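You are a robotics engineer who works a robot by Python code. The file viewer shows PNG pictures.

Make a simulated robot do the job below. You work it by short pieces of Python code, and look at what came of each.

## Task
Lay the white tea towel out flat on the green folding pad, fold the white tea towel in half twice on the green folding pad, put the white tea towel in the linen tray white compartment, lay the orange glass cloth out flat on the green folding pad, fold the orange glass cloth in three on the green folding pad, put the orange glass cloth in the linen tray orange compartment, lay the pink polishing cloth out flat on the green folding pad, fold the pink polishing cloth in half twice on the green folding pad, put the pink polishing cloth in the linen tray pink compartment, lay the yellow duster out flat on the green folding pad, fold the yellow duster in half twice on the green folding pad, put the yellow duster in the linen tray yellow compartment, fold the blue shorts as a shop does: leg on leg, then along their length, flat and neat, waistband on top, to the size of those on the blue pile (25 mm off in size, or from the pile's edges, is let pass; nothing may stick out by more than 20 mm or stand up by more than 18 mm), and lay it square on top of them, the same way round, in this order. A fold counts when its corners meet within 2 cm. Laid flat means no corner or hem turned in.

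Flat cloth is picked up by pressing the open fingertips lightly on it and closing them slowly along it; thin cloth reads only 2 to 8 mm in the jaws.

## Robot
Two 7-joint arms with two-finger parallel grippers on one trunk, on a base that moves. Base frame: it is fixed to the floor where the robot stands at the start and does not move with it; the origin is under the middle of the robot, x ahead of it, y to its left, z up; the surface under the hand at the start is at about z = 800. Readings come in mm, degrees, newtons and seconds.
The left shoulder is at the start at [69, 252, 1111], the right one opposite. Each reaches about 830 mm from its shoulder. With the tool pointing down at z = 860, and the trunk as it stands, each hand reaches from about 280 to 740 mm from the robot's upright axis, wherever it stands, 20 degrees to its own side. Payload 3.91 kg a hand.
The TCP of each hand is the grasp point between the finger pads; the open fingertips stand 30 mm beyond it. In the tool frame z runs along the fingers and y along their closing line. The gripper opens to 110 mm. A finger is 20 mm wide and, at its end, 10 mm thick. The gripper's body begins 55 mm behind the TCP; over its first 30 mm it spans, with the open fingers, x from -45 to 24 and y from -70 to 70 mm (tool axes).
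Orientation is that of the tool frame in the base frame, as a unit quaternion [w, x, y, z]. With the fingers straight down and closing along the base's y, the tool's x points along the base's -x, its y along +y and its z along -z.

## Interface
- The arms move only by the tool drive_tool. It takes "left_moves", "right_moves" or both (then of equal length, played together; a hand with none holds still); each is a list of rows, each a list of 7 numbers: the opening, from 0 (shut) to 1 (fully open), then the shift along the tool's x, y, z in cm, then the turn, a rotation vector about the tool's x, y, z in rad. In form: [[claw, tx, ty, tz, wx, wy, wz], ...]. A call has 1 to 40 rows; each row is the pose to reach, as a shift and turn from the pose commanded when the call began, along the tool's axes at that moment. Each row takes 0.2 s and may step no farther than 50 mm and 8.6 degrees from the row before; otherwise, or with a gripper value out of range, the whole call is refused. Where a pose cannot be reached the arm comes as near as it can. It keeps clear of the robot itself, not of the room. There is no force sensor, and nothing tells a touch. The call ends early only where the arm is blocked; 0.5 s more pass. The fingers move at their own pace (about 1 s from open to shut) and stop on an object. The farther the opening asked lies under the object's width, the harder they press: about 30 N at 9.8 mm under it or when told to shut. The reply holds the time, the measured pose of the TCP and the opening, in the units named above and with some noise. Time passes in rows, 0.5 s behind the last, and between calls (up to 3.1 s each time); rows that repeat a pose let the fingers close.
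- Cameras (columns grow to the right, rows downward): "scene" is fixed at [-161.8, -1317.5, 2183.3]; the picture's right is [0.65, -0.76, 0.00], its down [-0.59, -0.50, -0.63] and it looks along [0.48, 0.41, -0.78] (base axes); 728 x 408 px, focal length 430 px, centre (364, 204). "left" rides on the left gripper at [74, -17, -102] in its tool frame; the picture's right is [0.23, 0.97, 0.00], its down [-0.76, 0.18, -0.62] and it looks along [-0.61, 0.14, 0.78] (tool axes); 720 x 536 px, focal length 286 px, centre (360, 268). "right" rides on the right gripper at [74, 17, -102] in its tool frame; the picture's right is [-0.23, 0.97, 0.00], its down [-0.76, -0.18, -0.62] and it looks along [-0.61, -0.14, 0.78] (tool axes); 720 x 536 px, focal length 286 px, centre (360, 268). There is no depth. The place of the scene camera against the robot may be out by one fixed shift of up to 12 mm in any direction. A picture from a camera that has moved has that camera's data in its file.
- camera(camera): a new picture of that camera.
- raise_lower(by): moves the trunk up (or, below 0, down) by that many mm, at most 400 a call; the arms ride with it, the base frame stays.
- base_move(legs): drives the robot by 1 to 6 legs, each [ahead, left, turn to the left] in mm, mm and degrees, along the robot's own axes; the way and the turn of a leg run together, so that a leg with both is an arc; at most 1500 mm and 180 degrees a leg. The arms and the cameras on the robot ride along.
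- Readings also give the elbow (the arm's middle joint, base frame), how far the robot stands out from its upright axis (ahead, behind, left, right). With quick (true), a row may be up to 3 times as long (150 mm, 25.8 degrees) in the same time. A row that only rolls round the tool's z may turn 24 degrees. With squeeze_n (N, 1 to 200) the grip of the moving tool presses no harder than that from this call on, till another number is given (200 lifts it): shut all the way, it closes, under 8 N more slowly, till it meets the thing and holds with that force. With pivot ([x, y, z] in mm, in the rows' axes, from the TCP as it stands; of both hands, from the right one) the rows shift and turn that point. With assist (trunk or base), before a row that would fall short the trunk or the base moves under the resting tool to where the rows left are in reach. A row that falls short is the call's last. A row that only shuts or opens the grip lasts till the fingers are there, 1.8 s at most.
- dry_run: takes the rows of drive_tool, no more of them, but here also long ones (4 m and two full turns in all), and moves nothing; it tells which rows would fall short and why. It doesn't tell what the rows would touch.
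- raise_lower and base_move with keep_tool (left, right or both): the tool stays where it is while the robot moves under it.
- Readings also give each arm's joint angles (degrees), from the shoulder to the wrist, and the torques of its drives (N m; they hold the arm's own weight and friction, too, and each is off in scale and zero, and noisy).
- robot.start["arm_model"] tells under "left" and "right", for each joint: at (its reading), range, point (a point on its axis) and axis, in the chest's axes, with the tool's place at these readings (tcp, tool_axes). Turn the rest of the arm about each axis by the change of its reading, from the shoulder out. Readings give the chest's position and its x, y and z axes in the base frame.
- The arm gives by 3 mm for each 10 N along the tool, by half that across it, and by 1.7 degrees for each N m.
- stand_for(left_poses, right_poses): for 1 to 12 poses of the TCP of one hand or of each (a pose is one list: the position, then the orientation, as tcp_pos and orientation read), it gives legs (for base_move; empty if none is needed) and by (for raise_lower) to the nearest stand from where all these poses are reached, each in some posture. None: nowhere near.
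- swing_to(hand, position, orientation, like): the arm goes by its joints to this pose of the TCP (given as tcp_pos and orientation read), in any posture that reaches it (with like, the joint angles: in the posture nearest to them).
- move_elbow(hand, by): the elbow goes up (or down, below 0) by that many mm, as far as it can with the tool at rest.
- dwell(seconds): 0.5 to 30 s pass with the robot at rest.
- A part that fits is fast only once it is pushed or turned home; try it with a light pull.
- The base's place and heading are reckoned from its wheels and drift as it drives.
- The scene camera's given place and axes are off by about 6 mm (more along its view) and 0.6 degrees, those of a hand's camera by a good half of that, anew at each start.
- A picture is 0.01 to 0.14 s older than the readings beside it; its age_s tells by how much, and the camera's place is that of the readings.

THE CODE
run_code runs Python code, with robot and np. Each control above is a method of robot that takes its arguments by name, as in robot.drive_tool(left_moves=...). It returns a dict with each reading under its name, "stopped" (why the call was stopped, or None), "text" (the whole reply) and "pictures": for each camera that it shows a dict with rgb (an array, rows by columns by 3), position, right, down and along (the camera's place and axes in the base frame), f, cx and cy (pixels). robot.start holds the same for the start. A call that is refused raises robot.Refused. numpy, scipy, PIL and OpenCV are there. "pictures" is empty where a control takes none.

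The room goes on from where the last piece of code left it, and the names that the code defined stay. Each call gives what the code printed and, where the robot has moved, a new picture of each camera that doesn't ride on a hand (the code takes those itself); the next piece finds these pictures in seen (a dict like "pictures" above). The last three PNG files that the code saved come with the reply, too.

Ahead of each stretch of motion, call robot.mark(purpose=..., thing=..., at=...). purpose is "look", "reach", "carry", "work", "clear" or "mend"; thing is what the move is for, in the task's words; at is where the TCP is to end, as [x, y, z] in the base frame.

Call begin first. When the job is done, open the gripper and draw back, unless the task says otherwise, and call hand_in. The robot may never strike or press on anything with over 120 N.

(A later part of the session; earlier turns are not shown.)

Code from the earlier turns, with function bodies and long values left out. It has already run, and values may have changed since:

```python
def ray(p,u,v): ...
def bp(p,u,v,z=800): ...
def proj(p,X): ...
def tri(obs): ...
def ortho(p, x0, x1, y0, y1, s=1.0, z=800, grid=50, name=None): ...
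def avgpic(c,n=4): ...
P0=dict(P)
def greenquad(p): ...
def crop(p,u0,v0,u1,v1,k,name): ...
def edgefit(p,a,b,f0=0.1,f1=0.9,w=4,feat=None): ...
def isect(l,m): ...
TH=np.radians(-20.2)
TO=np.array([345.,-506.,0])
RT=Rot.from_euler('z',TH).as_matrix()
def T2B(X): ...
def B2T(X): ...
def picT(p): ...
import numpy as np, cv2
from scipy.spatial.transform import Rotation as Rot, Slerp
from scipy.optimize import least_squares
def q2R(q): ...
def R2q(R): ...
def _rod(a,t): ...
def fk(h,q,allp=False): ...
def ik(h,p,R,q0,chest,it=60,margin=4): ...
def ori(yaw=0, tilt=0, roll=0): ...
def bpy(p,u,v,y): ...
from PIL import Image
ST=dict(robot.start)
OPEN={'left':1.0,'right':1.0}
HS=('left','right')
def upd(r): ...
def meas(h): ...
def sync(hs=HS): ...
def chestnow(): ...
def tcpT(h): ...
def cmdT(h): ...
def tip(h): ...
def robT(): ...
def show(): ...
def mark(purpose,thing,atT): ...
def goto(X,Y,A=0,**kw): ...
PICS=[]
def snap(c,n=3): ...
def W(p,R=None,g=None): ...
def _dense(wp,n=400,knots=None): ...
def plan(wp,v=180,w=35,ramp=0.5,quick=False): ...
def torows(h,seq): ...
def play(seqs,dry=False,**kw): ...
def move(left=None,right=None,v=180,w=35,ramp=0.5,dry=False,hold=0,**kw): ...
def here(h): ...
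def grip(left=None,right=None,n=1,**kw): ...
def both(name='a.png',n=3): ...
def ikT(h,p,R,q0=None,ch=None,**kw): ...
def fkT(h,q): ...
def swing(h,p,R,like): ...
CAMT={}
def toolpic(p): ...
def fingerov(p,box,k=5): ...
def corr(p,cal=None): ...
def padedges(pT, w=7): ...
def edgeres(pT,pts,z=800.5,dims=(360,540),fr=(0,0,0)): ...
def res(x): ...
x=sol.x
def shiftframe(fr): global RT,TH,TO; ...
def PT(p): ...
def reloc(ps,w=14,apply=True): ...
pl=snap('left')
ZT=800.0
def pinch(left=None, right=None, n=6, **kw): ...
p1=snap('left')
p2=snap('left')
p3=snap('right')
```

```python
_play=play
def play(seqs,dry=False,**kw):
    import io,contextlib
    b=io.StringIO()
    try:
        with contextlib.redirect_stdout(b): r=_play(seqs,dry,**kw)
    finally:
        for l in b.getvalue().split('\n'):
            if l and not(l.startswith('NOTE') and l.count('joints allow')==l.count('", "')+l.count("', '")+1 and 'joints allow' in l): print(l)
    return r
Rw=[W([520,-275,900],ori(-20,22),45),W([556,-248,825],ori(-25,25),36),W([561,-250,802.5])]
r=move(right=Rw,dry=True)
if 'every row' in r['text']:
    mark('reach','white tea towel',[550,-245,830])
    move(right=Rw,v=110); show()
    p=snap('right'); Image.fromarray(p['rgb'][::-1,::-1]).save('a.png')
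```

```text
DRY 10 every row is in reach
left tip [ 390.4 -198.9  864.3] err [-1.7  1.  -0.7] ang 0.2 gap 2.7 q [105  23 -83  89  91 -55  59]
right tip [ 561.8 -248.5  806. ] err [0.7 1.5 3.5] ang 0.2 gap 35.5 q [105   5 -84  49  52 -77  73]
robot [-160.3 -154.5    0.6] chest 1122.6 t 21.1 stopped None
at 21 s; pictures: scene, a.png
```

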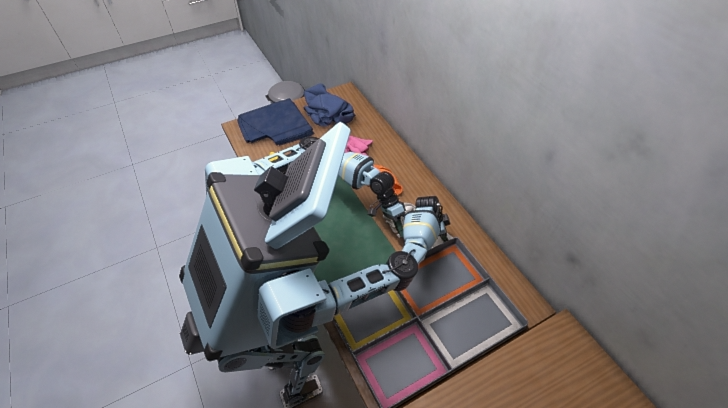

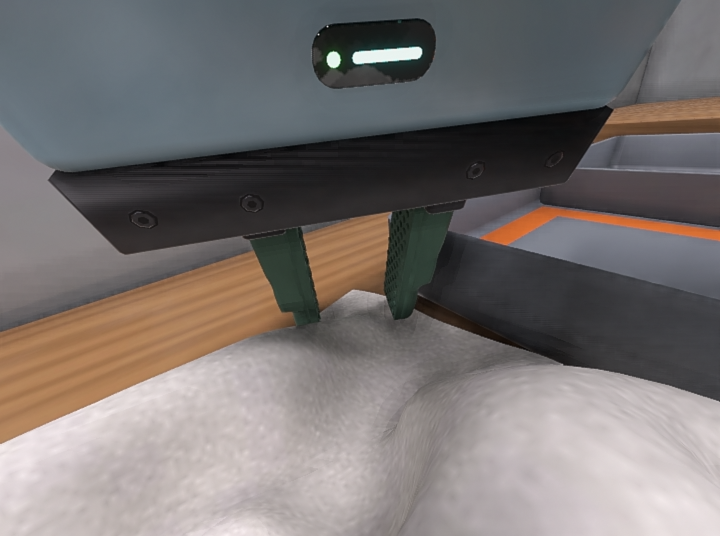

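```python
mark('work','white tea towel',[550,-245,830])
pinch(right=803.3); show()
Lw=[W([370,-170,950],ori(-10,8,-30)),W([290,-60,1190],ori(-25,25,-20))]
Rw=[W([550,-245,900],ori(-25,25)),W([475,-165,1190],ori(-25,35,10))]
r=move(Lw,Rw,dry=True)
```

```text
left tip [ 390.8 -198.9  864.1] err [-1.3  1.1 -0.9] ang 0.2 gap 2.7 q [105  23 -83  89  91 -55  59]
right tip [ 562.2 -247.8  806.6] err [1.1 2.3 3.2] ang 0.3 gap 2.6 q [106   5 -86  49  54 -76  74]
robot [-160.2 -154.5    0.6] chest 1119.5 t 28.6 stopped None
DRY 14 every row is in reach
at 29 s; pictures: scene
```

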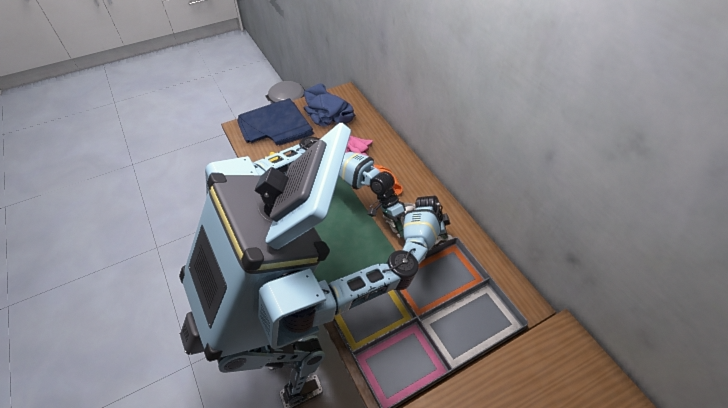

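```python
mark('carry','white tea towel',[460,-160,1215])
move(Lw,Rw,v=200); show()
pl,pr=both()
ps=snap('scene'); crop(ps,280,100,500,300,4,'b.png')
```

```text
left tip [ 289.7  -57.2 1188.8] err [-0.2  2.9 -1.2] ang 0.3 gap 2.7 q [138  40 -64 107 112 -89  46]
right tip [ 474.  -165.3 1191.1] err [-0.9 -0.3  1.1] ang 0.2 gap 2.2 q [ 139    4  -71   67   66 -104   79]
robot [-160.2 -154.5    0.6] chest 1120.4 t 31.6 stopped None
at 32 s; pictures: scene, a.png, b.png
```

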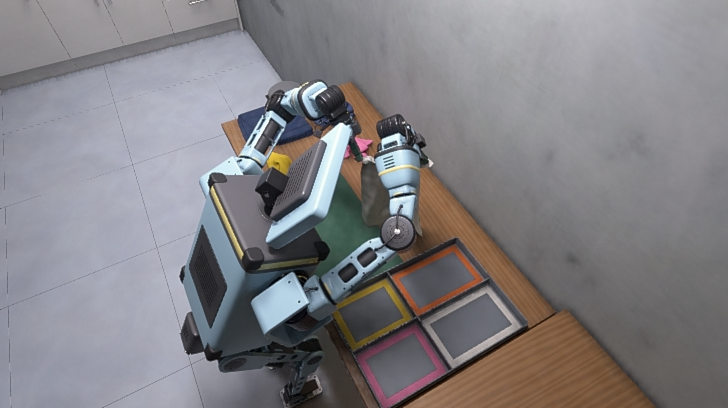

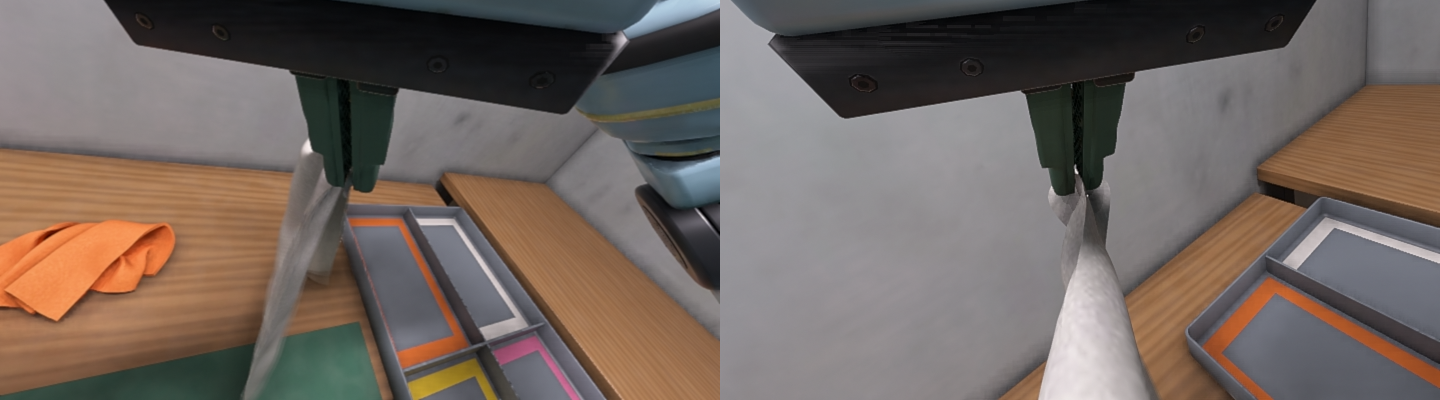

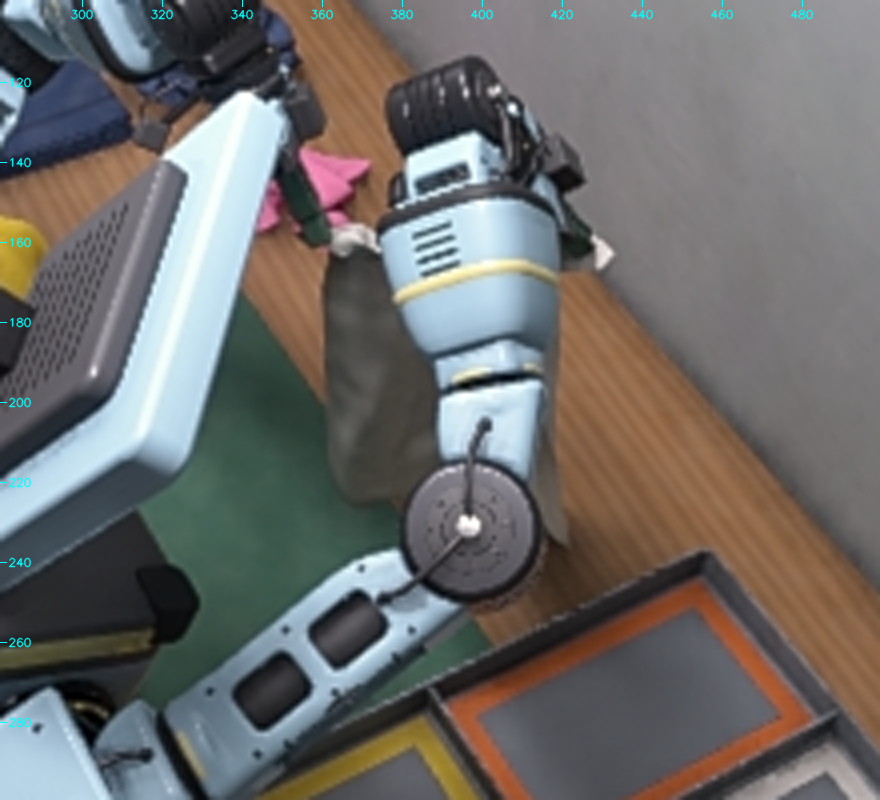

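```python
def gam(im,g=0.7): return (255*(im/255.)**g).astype(np.uint8)
Image.fromarray(gam(np.hstack([pl['rgb'][::-1,::-1],pr['rgb'][::-1,::-1]]))).save('a.png')
q=dict(ps); q['rgb']=gam(ps['rgb'],0.6); crop(q,340,140,450,260,8,'b.png')
q=dict(pl); q['rgb']=gam(pl['rgb'],0.8); crop(q,320,0,520,290,3.5,'c.png')
```

```text
at 32 s; pictures: a.png, b.png, c.png
```

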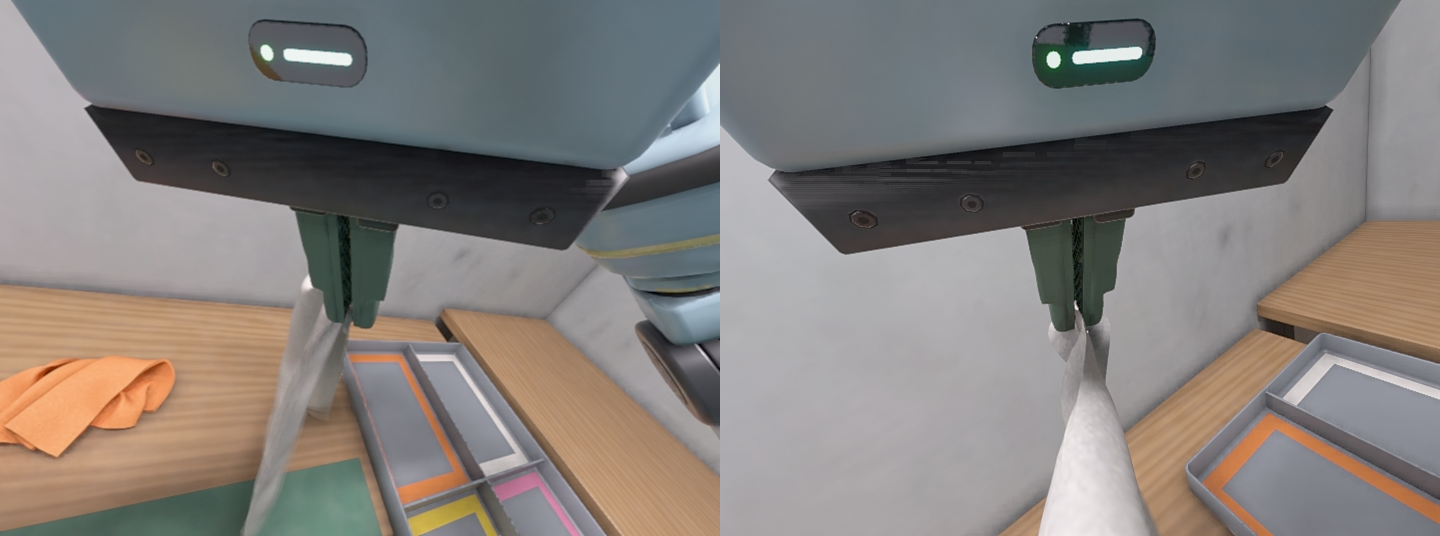

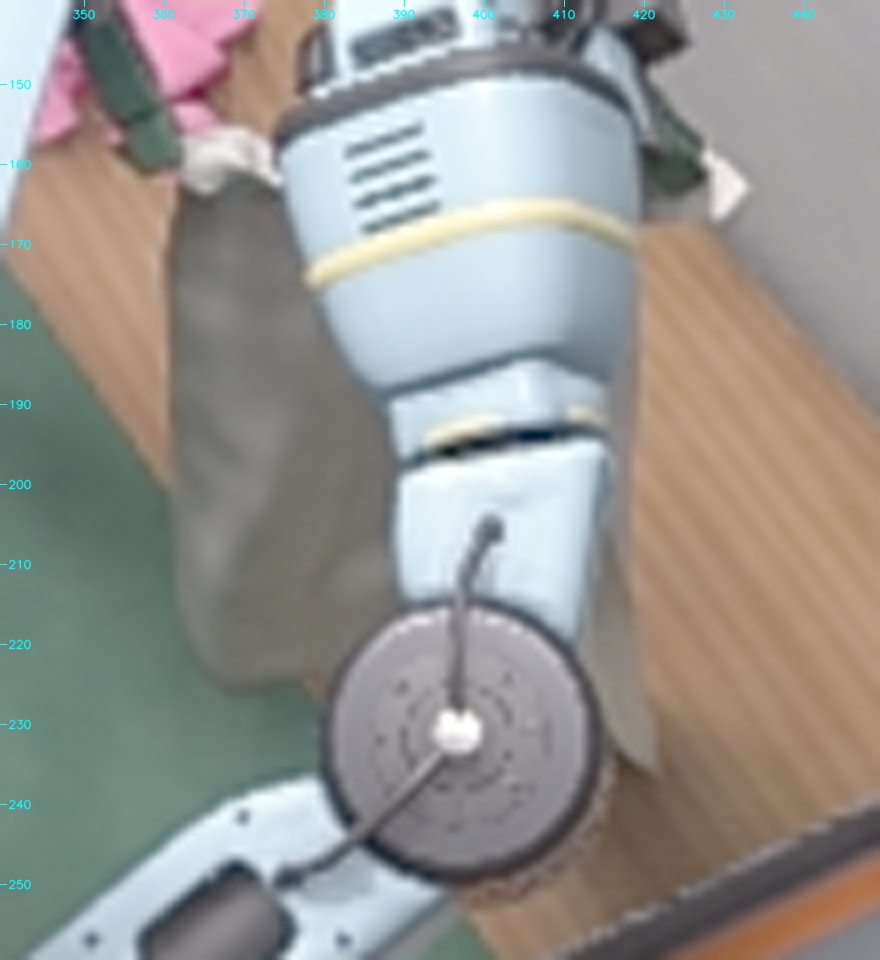

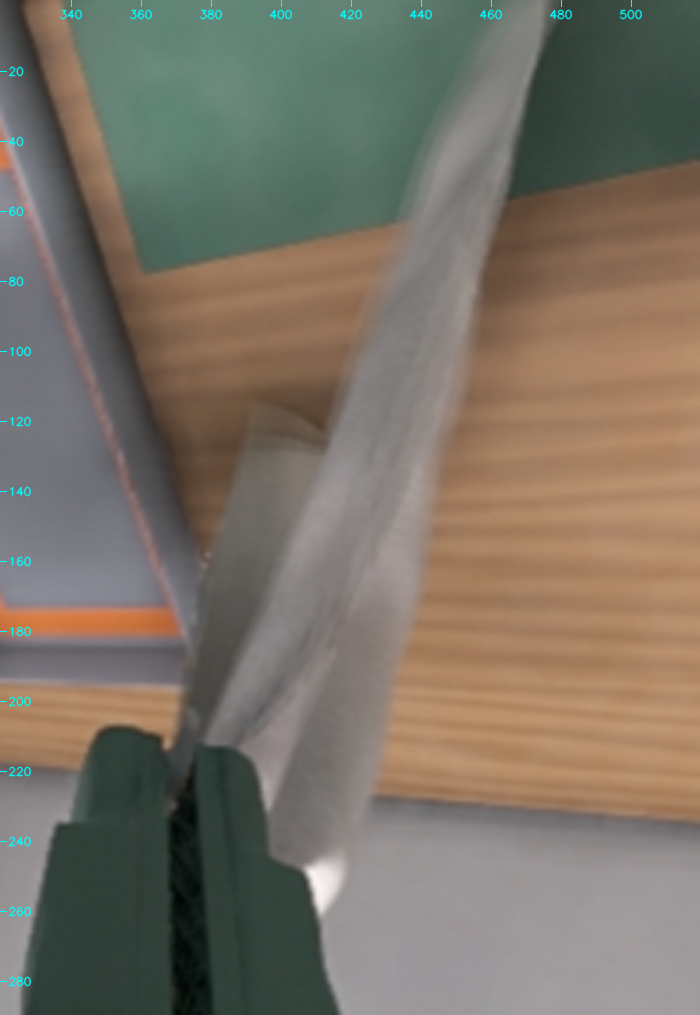

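```python
ortho(PT(PICS[1]),0,650,-750,-200,1.6,z=803,grid=50,name='o1.png')
S0=P0['scene']; 
crop(S0,380,230,540,380,7,'b.png')
```

```text
at 32 s; pictures: o1.png, b.png
```

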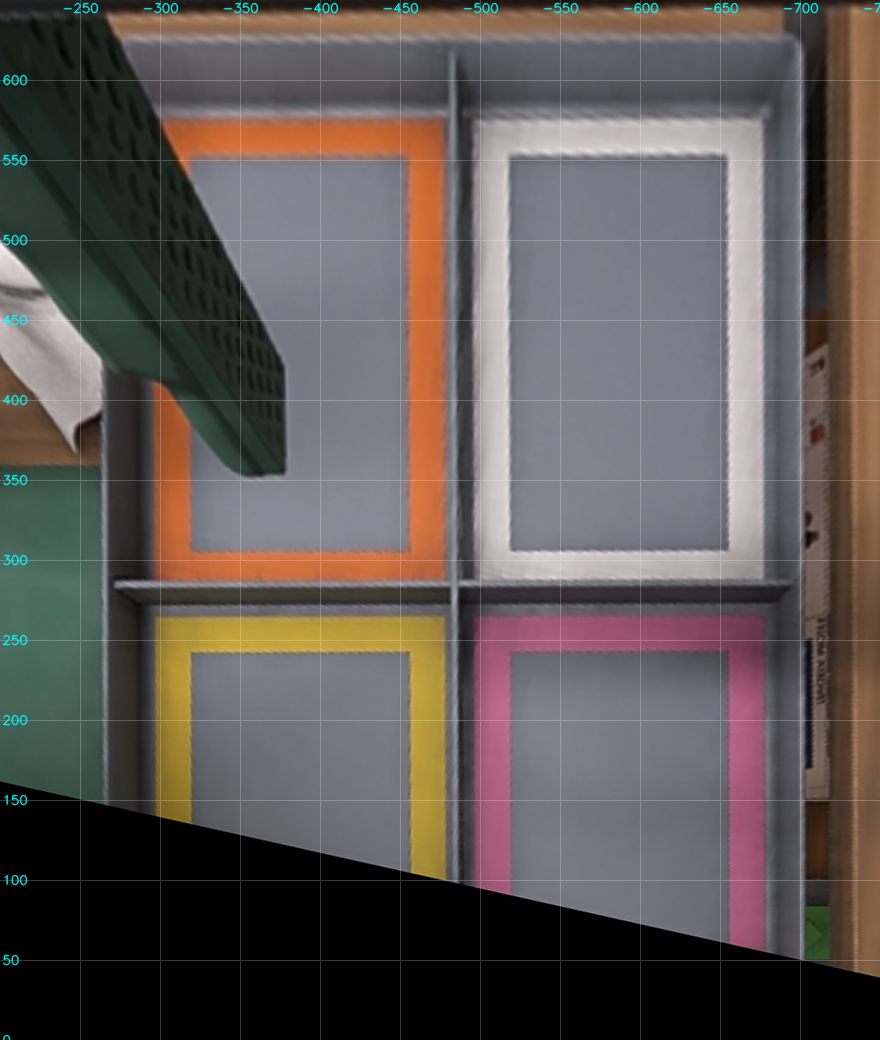

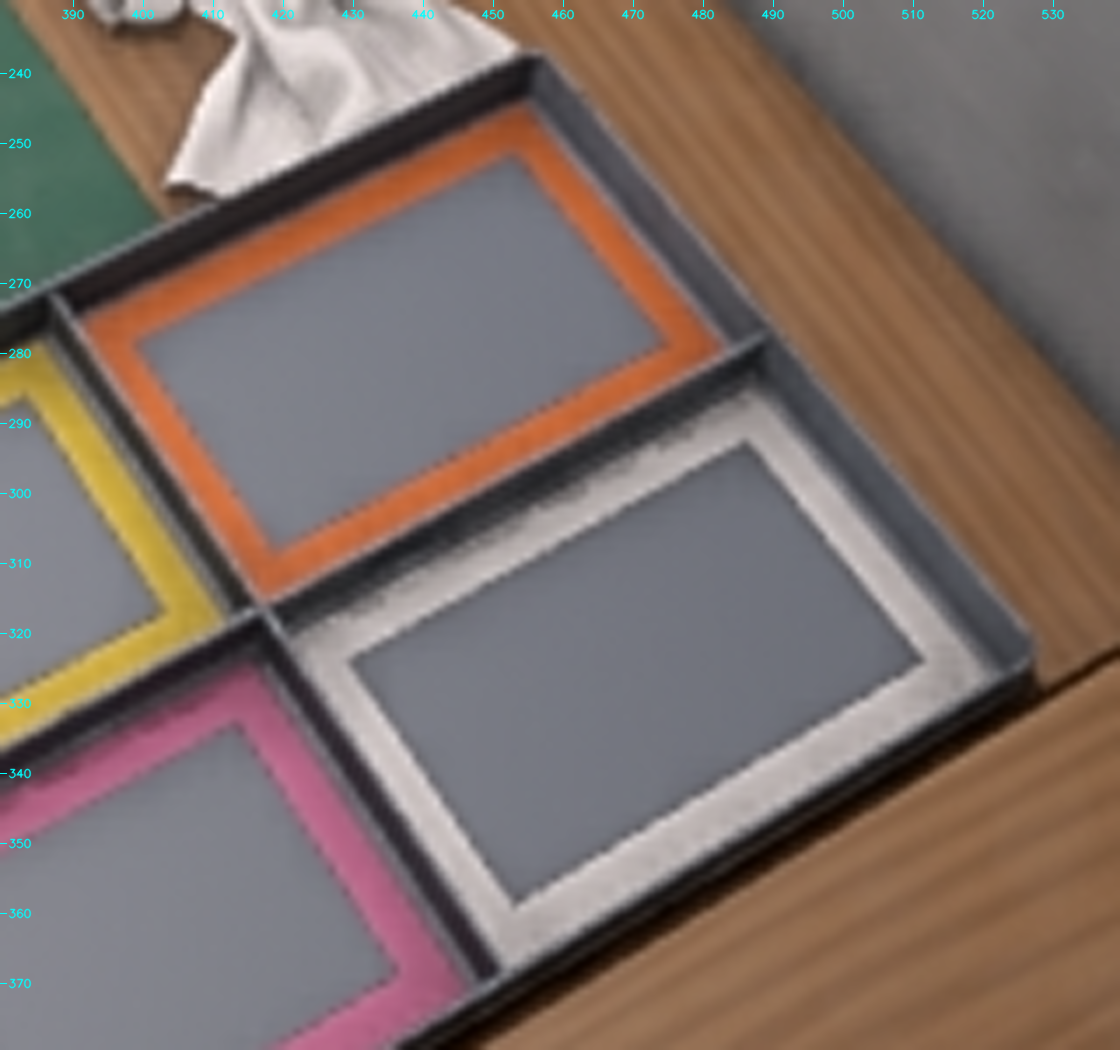

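```python
def c7(x,y): return (380+x/7-.5,230+y/7-.5)
SP=[((0,270.3,800),(263.2,200.9)),((360.3,270.3,800),(339.3,171.1)),((0,-270.3,800),(317.1,305.1)),
((305.5,-318.5,803),c7(133,344)),((553,-318.5,803),c7(513,153)),((553,-455,803),c7(671,343)),((305.5,-455.5,803),c7(276,553)),
((306,-518.5,803),c7(349,661)),((553,-518,803),c7(746,439)),((553,-654,803),c7(925,659)),((306,-654.5,803),c7(514,905)),((243,-519,803),c7(235,723)),((243,-655,803),c7(400,968))]
Sn=picT(S0); Sn['cam']='scene'
def rs(c):
    q=corr(Sn,c); return np.r_[np.concatenate([(proj(q,X)-uv)/.4 for X,uv in SP]),c[:3]/12,c[3:]/.8]
s=least_squares(rs,np.zeros(6)); print(s.x.round(2),np.abs(s.fun[:-6]).max()*.4)
SCT={k:corr(Sn,s.x)[k] for k in['position','right','down','along']}; print(SCT)
def PT(p):
    if p['cam']=='scene': q=dict(p); q.update(SCT); return q
    q=picT(corr(p)); return q
qs=PT(ps)
print(proj(qs,tip('left')),proj(qs,tip('right')))
def hitplane(p,u,v,P0_,n):
    o,d=ray(p,u,v); return o+d*((P0_-o)@n)/(d@n)
a,b=tip('left'),tip('right'); n=np.cross(b-a,[0,0,1])
for uv in[(421.5,236),(368,225.5),(362,213),(361,172),(433,163)]: print(uv,hitplane(qs,*uv,a,n).round())
print(tri([(qs,421.5,236),(PT(pl),393,115)]))
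```

```text
[ 1.358e+01 -2.740e+00 -1.914e+01  2.000e-01 -1.000e-02 -4.900e-01] 0.6557385144752175
{'position': array([-189.39060524, -941.9013014 , 2199.91443945]), 'right': array([ 0.87617906, -0.48198232,  0.00527836]), 'down': array([-0.37095217, -0.68134186, -0.63094987]), 'along': array([ 0.30773398,  0.55091053, -0.77573429])}
[360.3707629  160.81393926] [425.29171447 161.84695005]
(421.5, 236) [ 503. -182.  767.]
(368, 225.5) [315. -72. 830.]
(362, 213) [295. -60. 909.]
(361, 172) [ 291.  -58. 1135.]
(433, 163) [ 496. -178. 1187.]
(array([ 445.99919026, -220.1847975 ,  826.23834389]), [array([-5.2,  4.1]), array([ 1.1, 16.2])])
at 32 s; pictures: none, as the robot has not moved
```

```python
def virt(seqs,stand):
    # poses as they would be for the robot if it stood at `stand`
    x,y,a=robT(); Rz=Rot.from_euler('z',a-stand[2],degrees=True).as_matrix()
    return {h:[(Rz@(p-[stand[0],stand[1],0])+[x,y,0],Rz@R,g) for p,R,g in s] for h,s in seqs.items()}
def segd(a,b,c,d):
    t=np.linspace(0,1,9)[:,None]; A=a+(b-a)*t; B=c+(d-c)*t
    return np.linalg.norm(A[:,None]-B[None],axis=2).min()
def caps(h,q):
    p,O,pts=fkT(h,q); cam=p-30*O[:,2]+O@CAMT[h][0]
    return [(pts[1],pts[3],55),(pts[3],pts[5],50),(pts[5],p-120*O[:,2],50),(p-105*O[:,2]-50*O[:,1],p-105*O[:,2]+50*O[:,1],35),(p-85*O[:,2],p-10*O[:,2],18),(cam,cam-40*O[:,2],25)]
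def simik(seqs,verbose=False):
    qs={h:np.array(ST[h+'_joint angles'],float) for h in HS}; worst=0; clear=1e9; N=len(next(iter(seqs.values())))
    for i in range(N):
        es=[]
        for h,s in seqs.items():
            qs[h],e=ikT(h,s[i][0],s[i][1],qs[h]); worst=max(worst,e); es.append(round(e))
        cl=min(segd(a,b,c,d)-r1-r2 for a,b,r1 in caps('left',qs['left']) for c,d,r2 in caps('right',qs['right'])); clear=min(clear,cl)
        if verbose: print(i,es,round(cl),qs['left'].round(),qs['right'].round())
    return worst,clear
def laypath(A):
    L_=[];R_=[]
    for t in np.linspace(0,1,6):
        y=205-390*t; z=1200-392*t
        L_.append((np.array([85,y,z]),ori(A*0.5+20*t,25*(1-t),-15-15*t),0)); R_.append((np.array([298,y,z]),ori(A*0.5-30*t,35-25*t,10),0))
    return {'left':L_,'right':R_}
out=[]
for A in(0,15,30,40):
  for bx in(-220,-280,-340):
    for by in(50,-30,-110,-190,-270,-350):
        w_,c_=simik(virt(laypath(A),(bx,by,A)))
        if w_<30: out.append((A,bx,by,round(w_),round(c_)))
for o in out: print(o)
```

```text
(0, -220, 50, 0, 34)
(0, -280, 50, 0, 34)
(0, -340, 50, 5, 34)
(15, -220, -30, 0, 39)
(15, -220, -110, 7, 35)
(15, -280, -30, 0, 39)
(15, -280, -110, 13, 39)
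(15, -340, -30, 0, 39)
(30, -220, -110, 0, 39)
(30, -220, -190, 0, 39)
(30, -280, -110, 0, 39)
(30, -280, -190, 0, 39)
(30, -340, -110, 0, 39)
(40, -220, -110, 5, 40)
(40, -220, -190, 0, 40)
(40, -220, -270, 0, 40)
(40, -280, -110, 9, 40)
(40, -280, -190, 0, 40)
(40, -280, -270, 24, 40)
(40, -340, -190, 0, 40)
at 32 s; pictures: none, as the robot has not moved
```

```python
simik(virt(laypath(0),(-280,50,0)),True)
for stand in[(-280,50,0),(-260,30,0),(-280,-40,15)]:
    play(virt(laypath(stand[2]),stand),dry=True)
```

```text
0 [0, 0] 37 [151.  49. -64. 125. 115. -97.  82.] [141. -14. -68.  55.  69. -94.  65.]
1 [0, 0] 34 [146.  39. -72. 131. 107. -87.  99.] [131.   0. -70.  78.  69. -98.  77.]
2 [0, 0] 37 [139.  26. -81. 131.  93. -78. 114.] [122.  13. -72.  92.  69. -98.  84.]
3 [0, 0] 45 [131.  13. -90. 125.  79. -71. 126.] [113.  25. -73. 100.  67. -95.  86.]
4 [0, 0] 58 [122.   1. -97. 113.  68. -65. 133.] [105.  36. -74. 102.  66. -89.  85.]
5 [0, 0] 71 [ 111.  -10. -103.   96.   59.  -57.  136.] [ 97.  45. -75.  98.  66. -80.  81.]
DRY 6 left hand would fall short: row 3, 4, 5, 6 (row 3: the arm would meet the robot's body; short by 67.0 mm and 4.0 degrees; another posture of the arm reaches the last pose; with assist the robot looks for a place from which the rows are in reach)
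right hand would fall short: row 1 (row 1: the arm would meet the robot's body; short by 11.0 mm and 2.0 degrees; another posture of the arm reaches the last pose; with assist the robot looks for a place from which the rows are in reach)
DRY 6 left hand would fall short: row 3, 4, 5, 6 (row 3: the arm would meet the robot's body; short by 58.0 mm and 3.0 degrees; another posture of the arm reaches the last pose; with assist the robot looks for a place from which the rows are in reach)
right hand would fall short: row 1 (row 1: the arm would meet the robot's body; short by 29.0 mm and 4.0 degrees; another posture of the arm reaches the last pose; with assist the robot looks for a place from which the rows are in reach)
DRY 6 every row is in reach
at 36 s; pictures: scene
```

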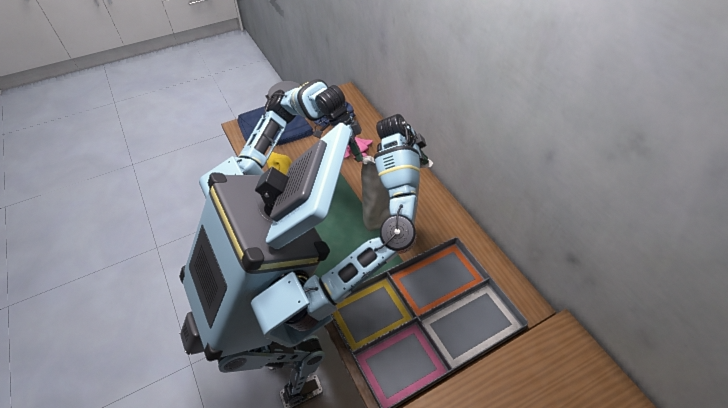

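```python
stand=(-280,-40,15)
s=virt({'left':[(np.array([85,200,1245.]),ori(7,28,-15),0)],'right':[(np.array([297,200,1245.]),ori(7,38,10),0)]},stand)
Lw=[W(*s['left'][0])];Rw=[W(*s['right'][0])]
print(Lw[0][0],Rw[0][0])
r=move(Lw,Rw,dry=True)
if 'every row' in r['text']:
    mark('carry','white tea towel',[280,200,1270])
    move(Lw,Rw,v=150); goto(*stand); show()
    pl,pr=both(n=1); reloc([pl,pr],apply=False)
    ps=snap('scene',1); q=dict(ps); q['rgb']=gam(ps['rgb'],0.7); crop(q,250,60,450,280,4,'b.png')
```

```text
[ 252.91048819  -12.4966915  1245.        ] [ 458.28481944  -65.08361064 1245.        ]
DRY 6 every row is in reach
left tip [  84.3  200.7 1244.1] err [0. 0. 0.] ang 0.0 gap 2.7 q [151  44 -65 112 112 -97  66]
right tip [ 295.5  197.6 1245.2] err [0. 0. 0.] ang 0.0 gap 2.2 q [150  -7 -80  52  80 -90  65]
robot [-280.9  -39.5   14.5] chest 1120.5 t 40.9 stopped None
reloc [-1.38 -0.54 -0.08] [[19, 23, 3, 0], [0, 0, 0, 0]] res 0.28
at 42 s; pictures: scene, a.png, b.png
```

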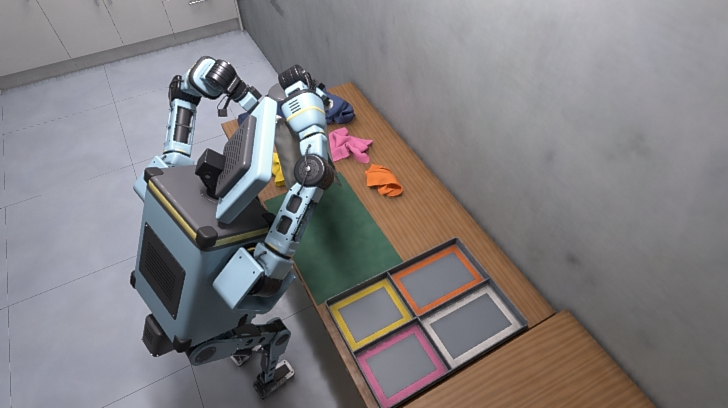

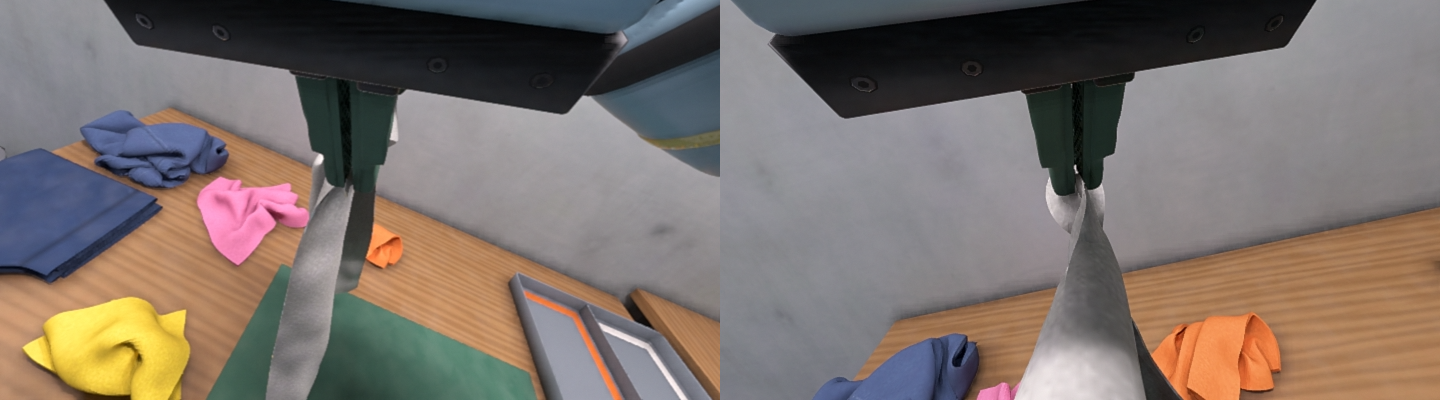

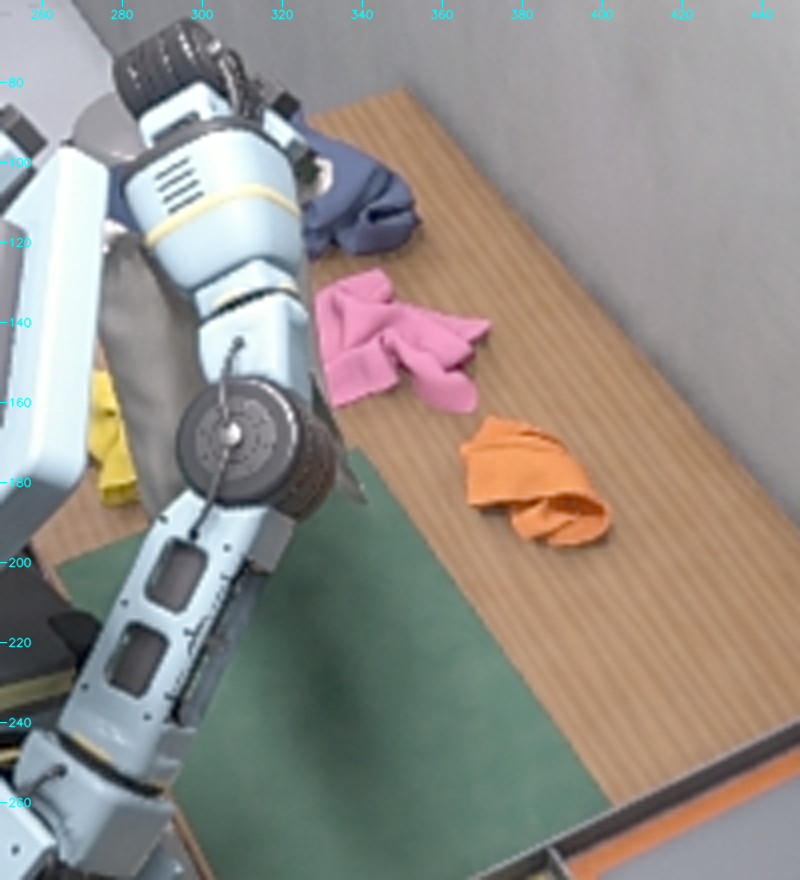

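```python
pl=snap('left',1); ps=snap('scene',1)
q=dict(ps); q['rgb']=gam(ps['rgb'],0.7); crop(q,270,140,370,220,8,'b.png')
crop(pl,320,0,520,290,3.5,'c.png')
print(robot.camera(camera='left')['time'])
```

```text
Traceback (most recent call last):
  File "code28", line 5, in <module>
    print(robot.camera(camera='left')['time'])
          ~~~~~~~~~~~~~~~~~~~~~~~~~~~^^^^^^^^
KeyError: 'time'
at 46 s; pictures: b.png, c.png
```

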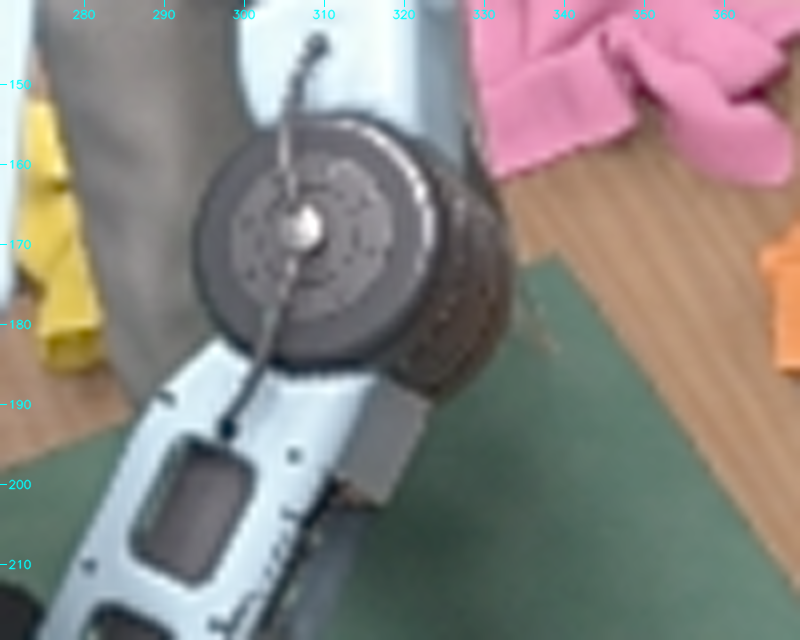

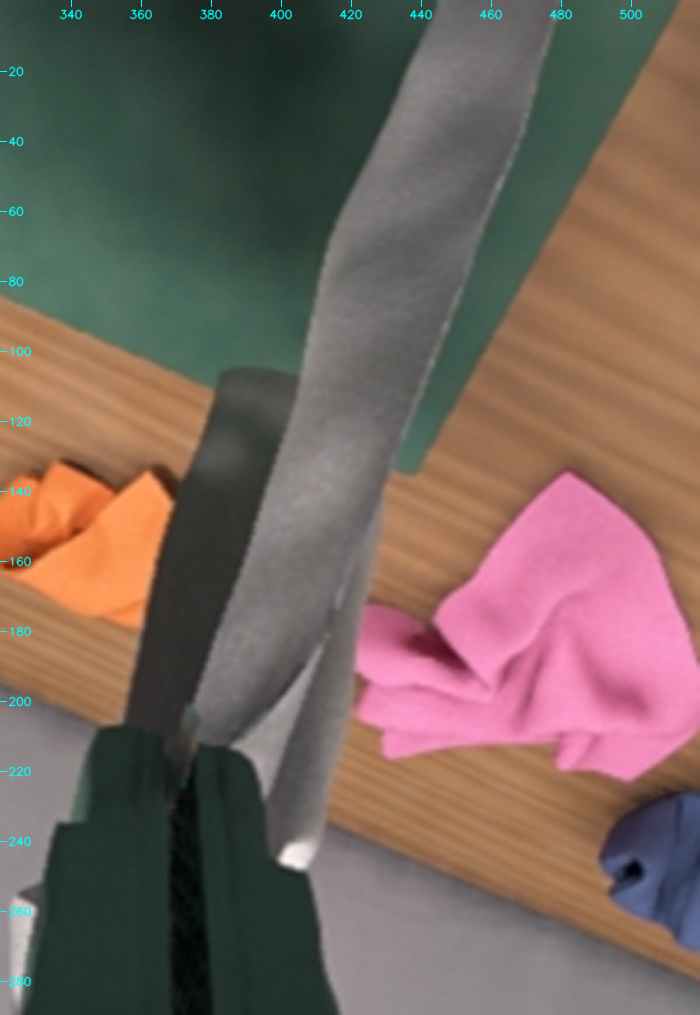

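```python
print(tri([(PT(ps),339,183.5),(PT(pl),384,105)]))
shiftframe([-1.4,-.5,-.08])
Lw=[W([85,188,1215],ori(7,26,-15)),W([85,130,1160]),W([85,-10,1010],ori(17,14,-22)),W([85,-135,870],ori(25,4,-25)),W([85,-195,812],ori(30,0,-22))]
Rw=[W([297,188,1215],ori(7,36,10)),W([297,130,1160]),W([297,-10,1010],ori(-8,23,10)),W([297,-135,870],ori(-18,12,14)),W([297,-195,812],ori(-25,8,16))]
r=move(Lw,Rw,dry=True)
print(simik(plan({'left':Lw,'right':Rw})))
```

```text
(array([300.41787031, 152.16710767, 863.12718993]), [array([-0.3,  0.4]), array([-0.1,  1.3])])
DRY 19 left hand would fall short: row 7, 8, 9, 10, 11, 12, 13, 14, 15, 16, 17, 18, 19 (row 7: the arm would meet the robot's body; short by 32.0 mm and 2.0 degrees; another posture of the arm reaches the last pose; with assist the robot looks for a place from which the rows are in reach)
(np.float64(0.08383415248320421), np.float64(39.02908319753979))
at 48 s; pictures: scene
```

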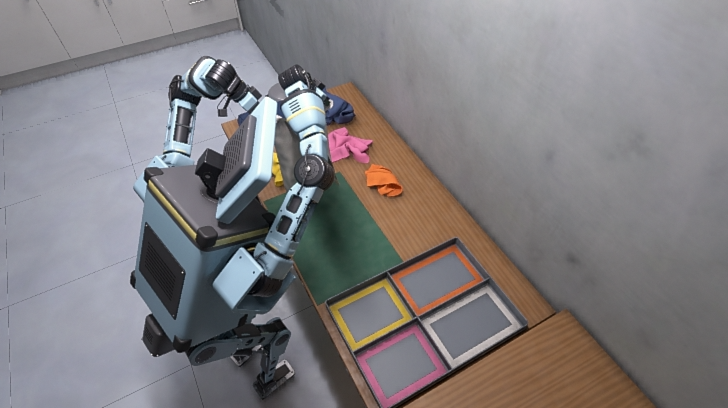

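```python
for tl,dx,rl in[(8,0,-15),(0,0,-15),(0,10,-20),(-8,10,-20)]:
    Lw=[W([85+dx,190,1215],ori(7,15+tl/2,-15)),W([85+dx,135,1150],ori(7,tl+3,rl)),W([85+dx,-10,1000],ori(17,tl-5,rl-5)),W([85+dx,-135,865],ori(25,tl-5,-25)),W([85,-195,812],ori(30,0,-22))]
    Rw=[W([297+dx,190,1215],ori(7,38,10)),W([297+dx,135,1150]),W([297+dx,-10,1000],ori(-8,20,10)),W([297+dx,-135,865],ori(-18,12,14)),W([297,-195,812],ori(-25,8,16))]
    r=move(Lw,Rw,dry=True); print(simik(plan({'left':Lw,'right':Rw})))
    if 'every row' in r['text']: break
```

```text
DRY 20 every row is in reach
(np.float64(0.08509863623430093), np.float64(11.975687290605222))
at 48 s; pictures: scene
```

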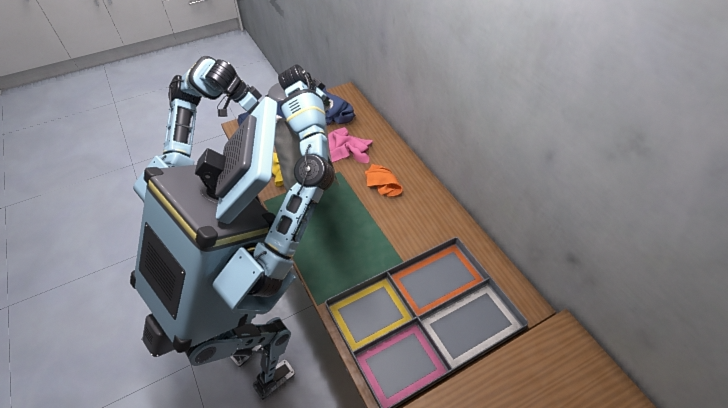

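```python
Lw=[W([85,190,1215],ori(7,19,-17)),W([85,135,1150],ori(7,11,-20)),W([85,-10,1000],ori(17,3,-22)),W([85,-135,865],ori(25,3,-25)),W([85,-195,815],ori(30,0,-22))]
Rw=[W([297,190,1215],ori(7,33,13)),W([297,135,1150],ori(5,26,16)),W([297,-10,1000],ori(-8,15,16)),W([297,-135,865],ori(-18,10,16)),W([297,-195,815],ori(-25,8,16))]
r=move(Lw,Rw,dry=True); print(simik(plan({'left':Lw,'right':Rw})))
if 'every row' in r['text']:
    mark('work','white tea towel',[297,-200,845])
    move(Lw,Rw,v=170); show()
    pl,pr=both(n=2)
    ps=snap('scene',2); ortho(PT(ps),-50,420,-330,330,1.6,z=802,name='o1.png')
```

```text
DRY 20 every row is in reach
(np.float64(0.08627692724866177), np.float64(37.51619647350252))
left tip [  82.8 -195.2  816.4] err [-2.2 -0.2  1.4] ang 0.1 gap 2.7 q [ 112  -16 -101   95   67  -65  132]
right tip [ 298.2 -193.9  814. ] err [ 1.2  1.2 -1. ] ang 0.2 gap 2.2 q [105  64 -89 113  72 -66  91]
robot [-279.6  -39.2   14.7] chest 1120.4 t 52.3 stopped None
at 52 s; pictures: scene, a.png, o1.png
```

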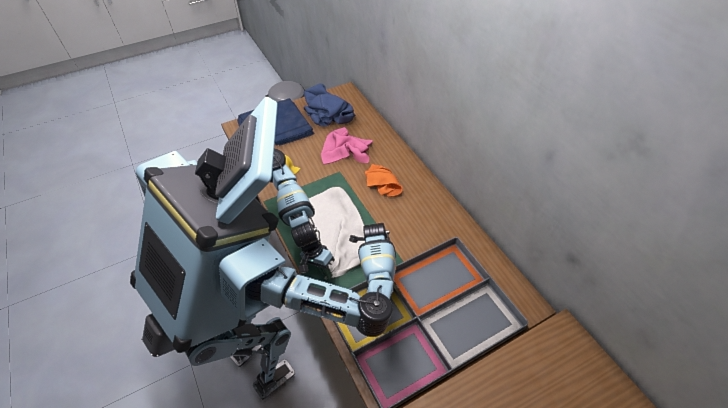

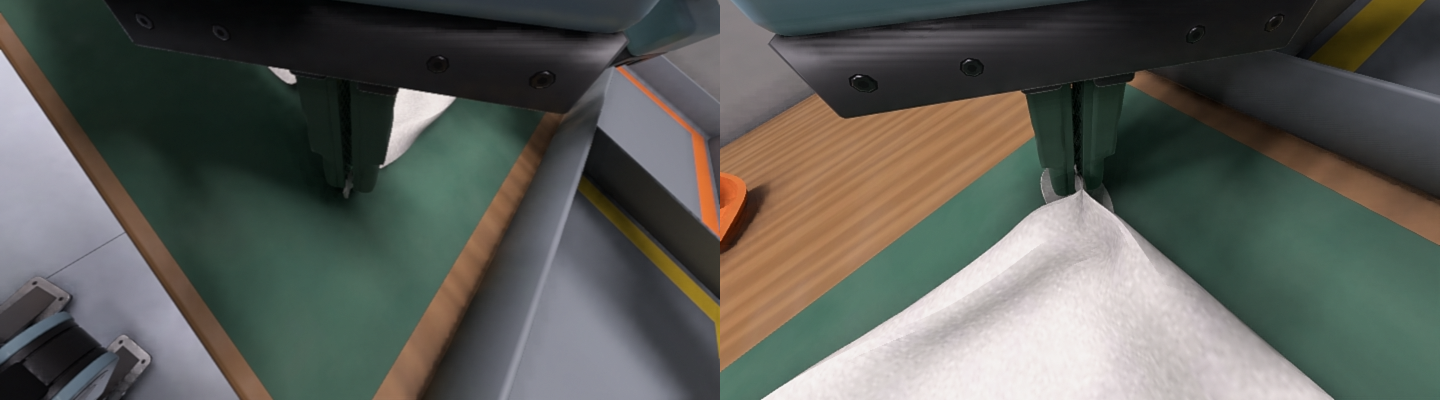

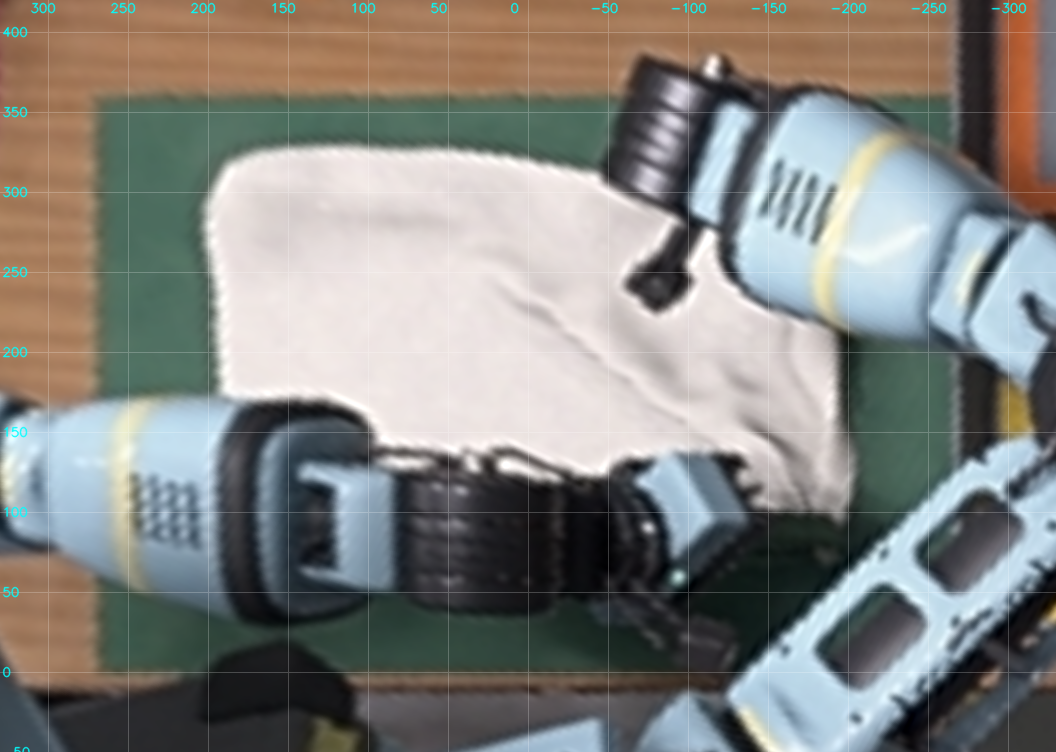

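```python
Image.fromarray(gam(np.hstack([pl['rgb'][::-1,::-1],pr['rgb'][::-1,::-1]]),0.8)).save('a.png')
crop(ps,270,170,400,300,7,'b.png')
```

```text
at 52 s; pictures: a.png, b.png
```

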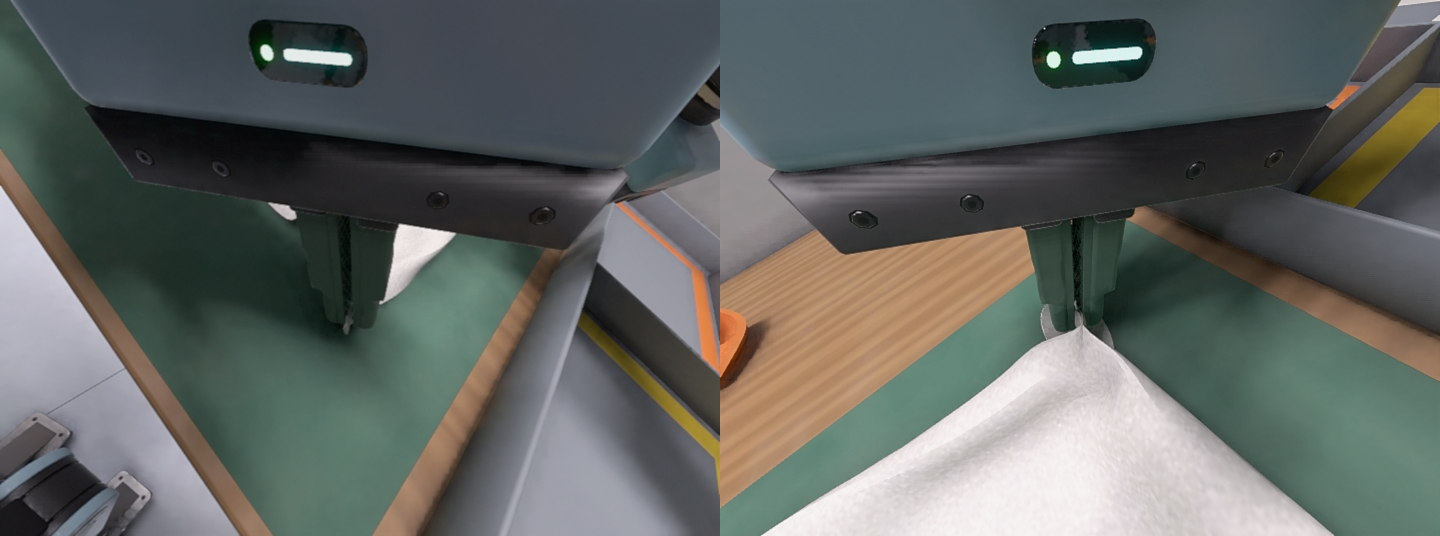

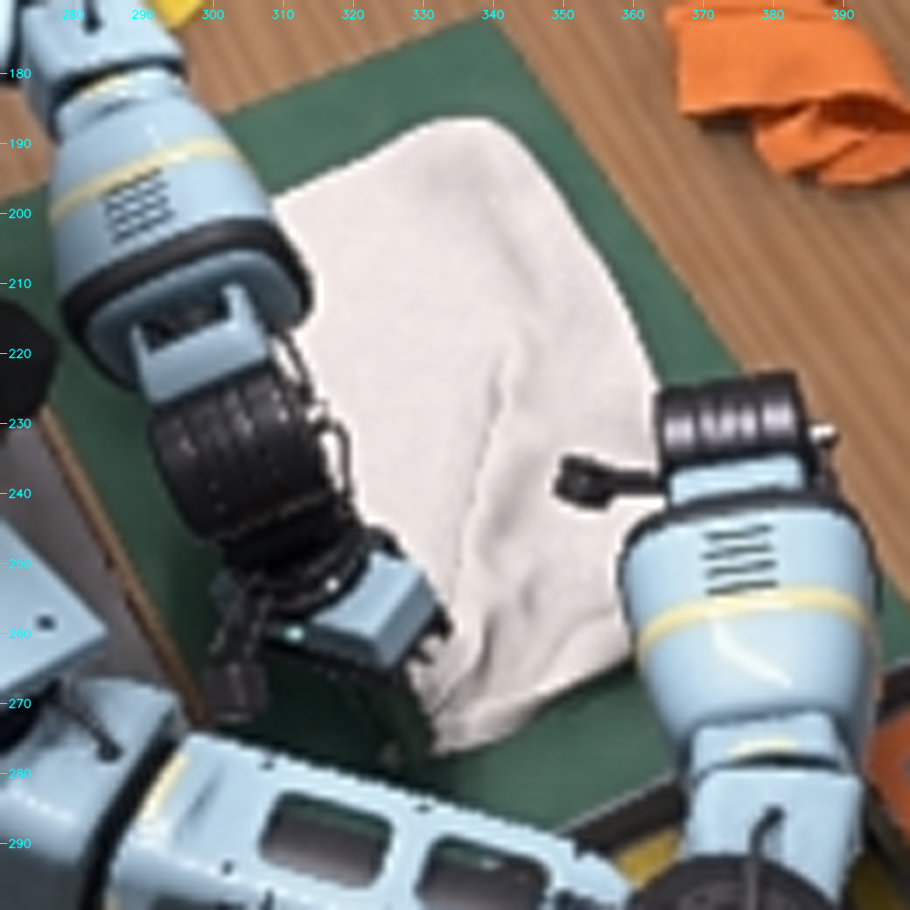

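```python
def uppath(xl,xr,tl):
    Lw=[W([xl+8,-135,870],ori(25,0+tl,-25)),W([xl+5,-10,1005],ori(17,-2+tl,-22)),W([xl,140,1155],ori(7,4+tl,-20)),W([xl,205,1235],ori(7,15+tl,-17))]
    Rw=[W([xr-5,-135,870],ori(-18,10,16)),W([xr,-10,1005],ori(-8,15,16)),W([xr,140,1155],ori(5,26,16)),W([xr,205,1235],ori(7,36,13))]
    return Lw,Rw
for a in[(68,313,0),(68,313,-6),(75,320,-6)]:
    Lw,Rw=uppath(*a); r=move(Lw,Rw,dry=True); print(a,simik(plan({'left':Lw,'right':Rw})))
    if 'every row' in r['text']: break
```

```text
DRY 19 every row is in reach
(68, 313, 0) (np.float64(0.1770680910147059), np.float64(56.517959576178086))
at 52 s; pictures: scene
```

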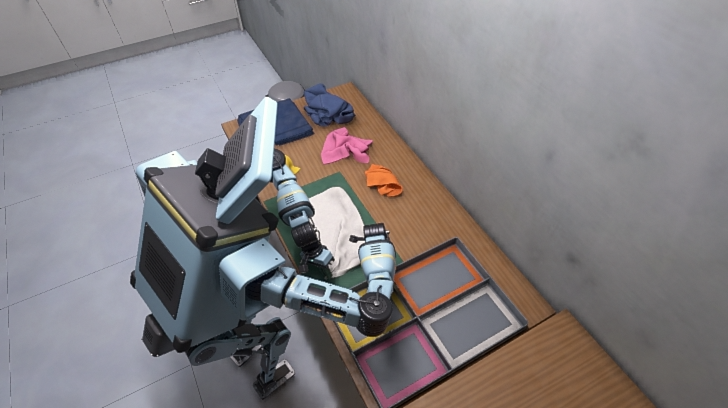

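```python
mark('mend','white tea towel',[313,-10,1035])
move(Lw[:2],Rw[:2],v=170); show()
pl,pr=both(n=1); ps=snap('scene',1); q=dict(ps); q['rgb']=gam(ps['rgb'],0.8); crop(q,270,130,400,270,7,'b.png')
```

```text
left tip [  75.5   -6.3 1005.9] err [2.1 3.7 0.8] ang 0.7 gap 2.7 q [126  18 -79 120  98 -76 106]
right tip [ 310.1   -9.2 1004.2] err [-2.6  0.8 -0.7] ang 0.7 gap 2.2 q [124  35 -82 100  83 -84  86]
robot [-279.6  -39.2   14.6] chest 1125.1 t 55.1 stopped None
at 55 s; pictures: scene, a.png, b.png
```

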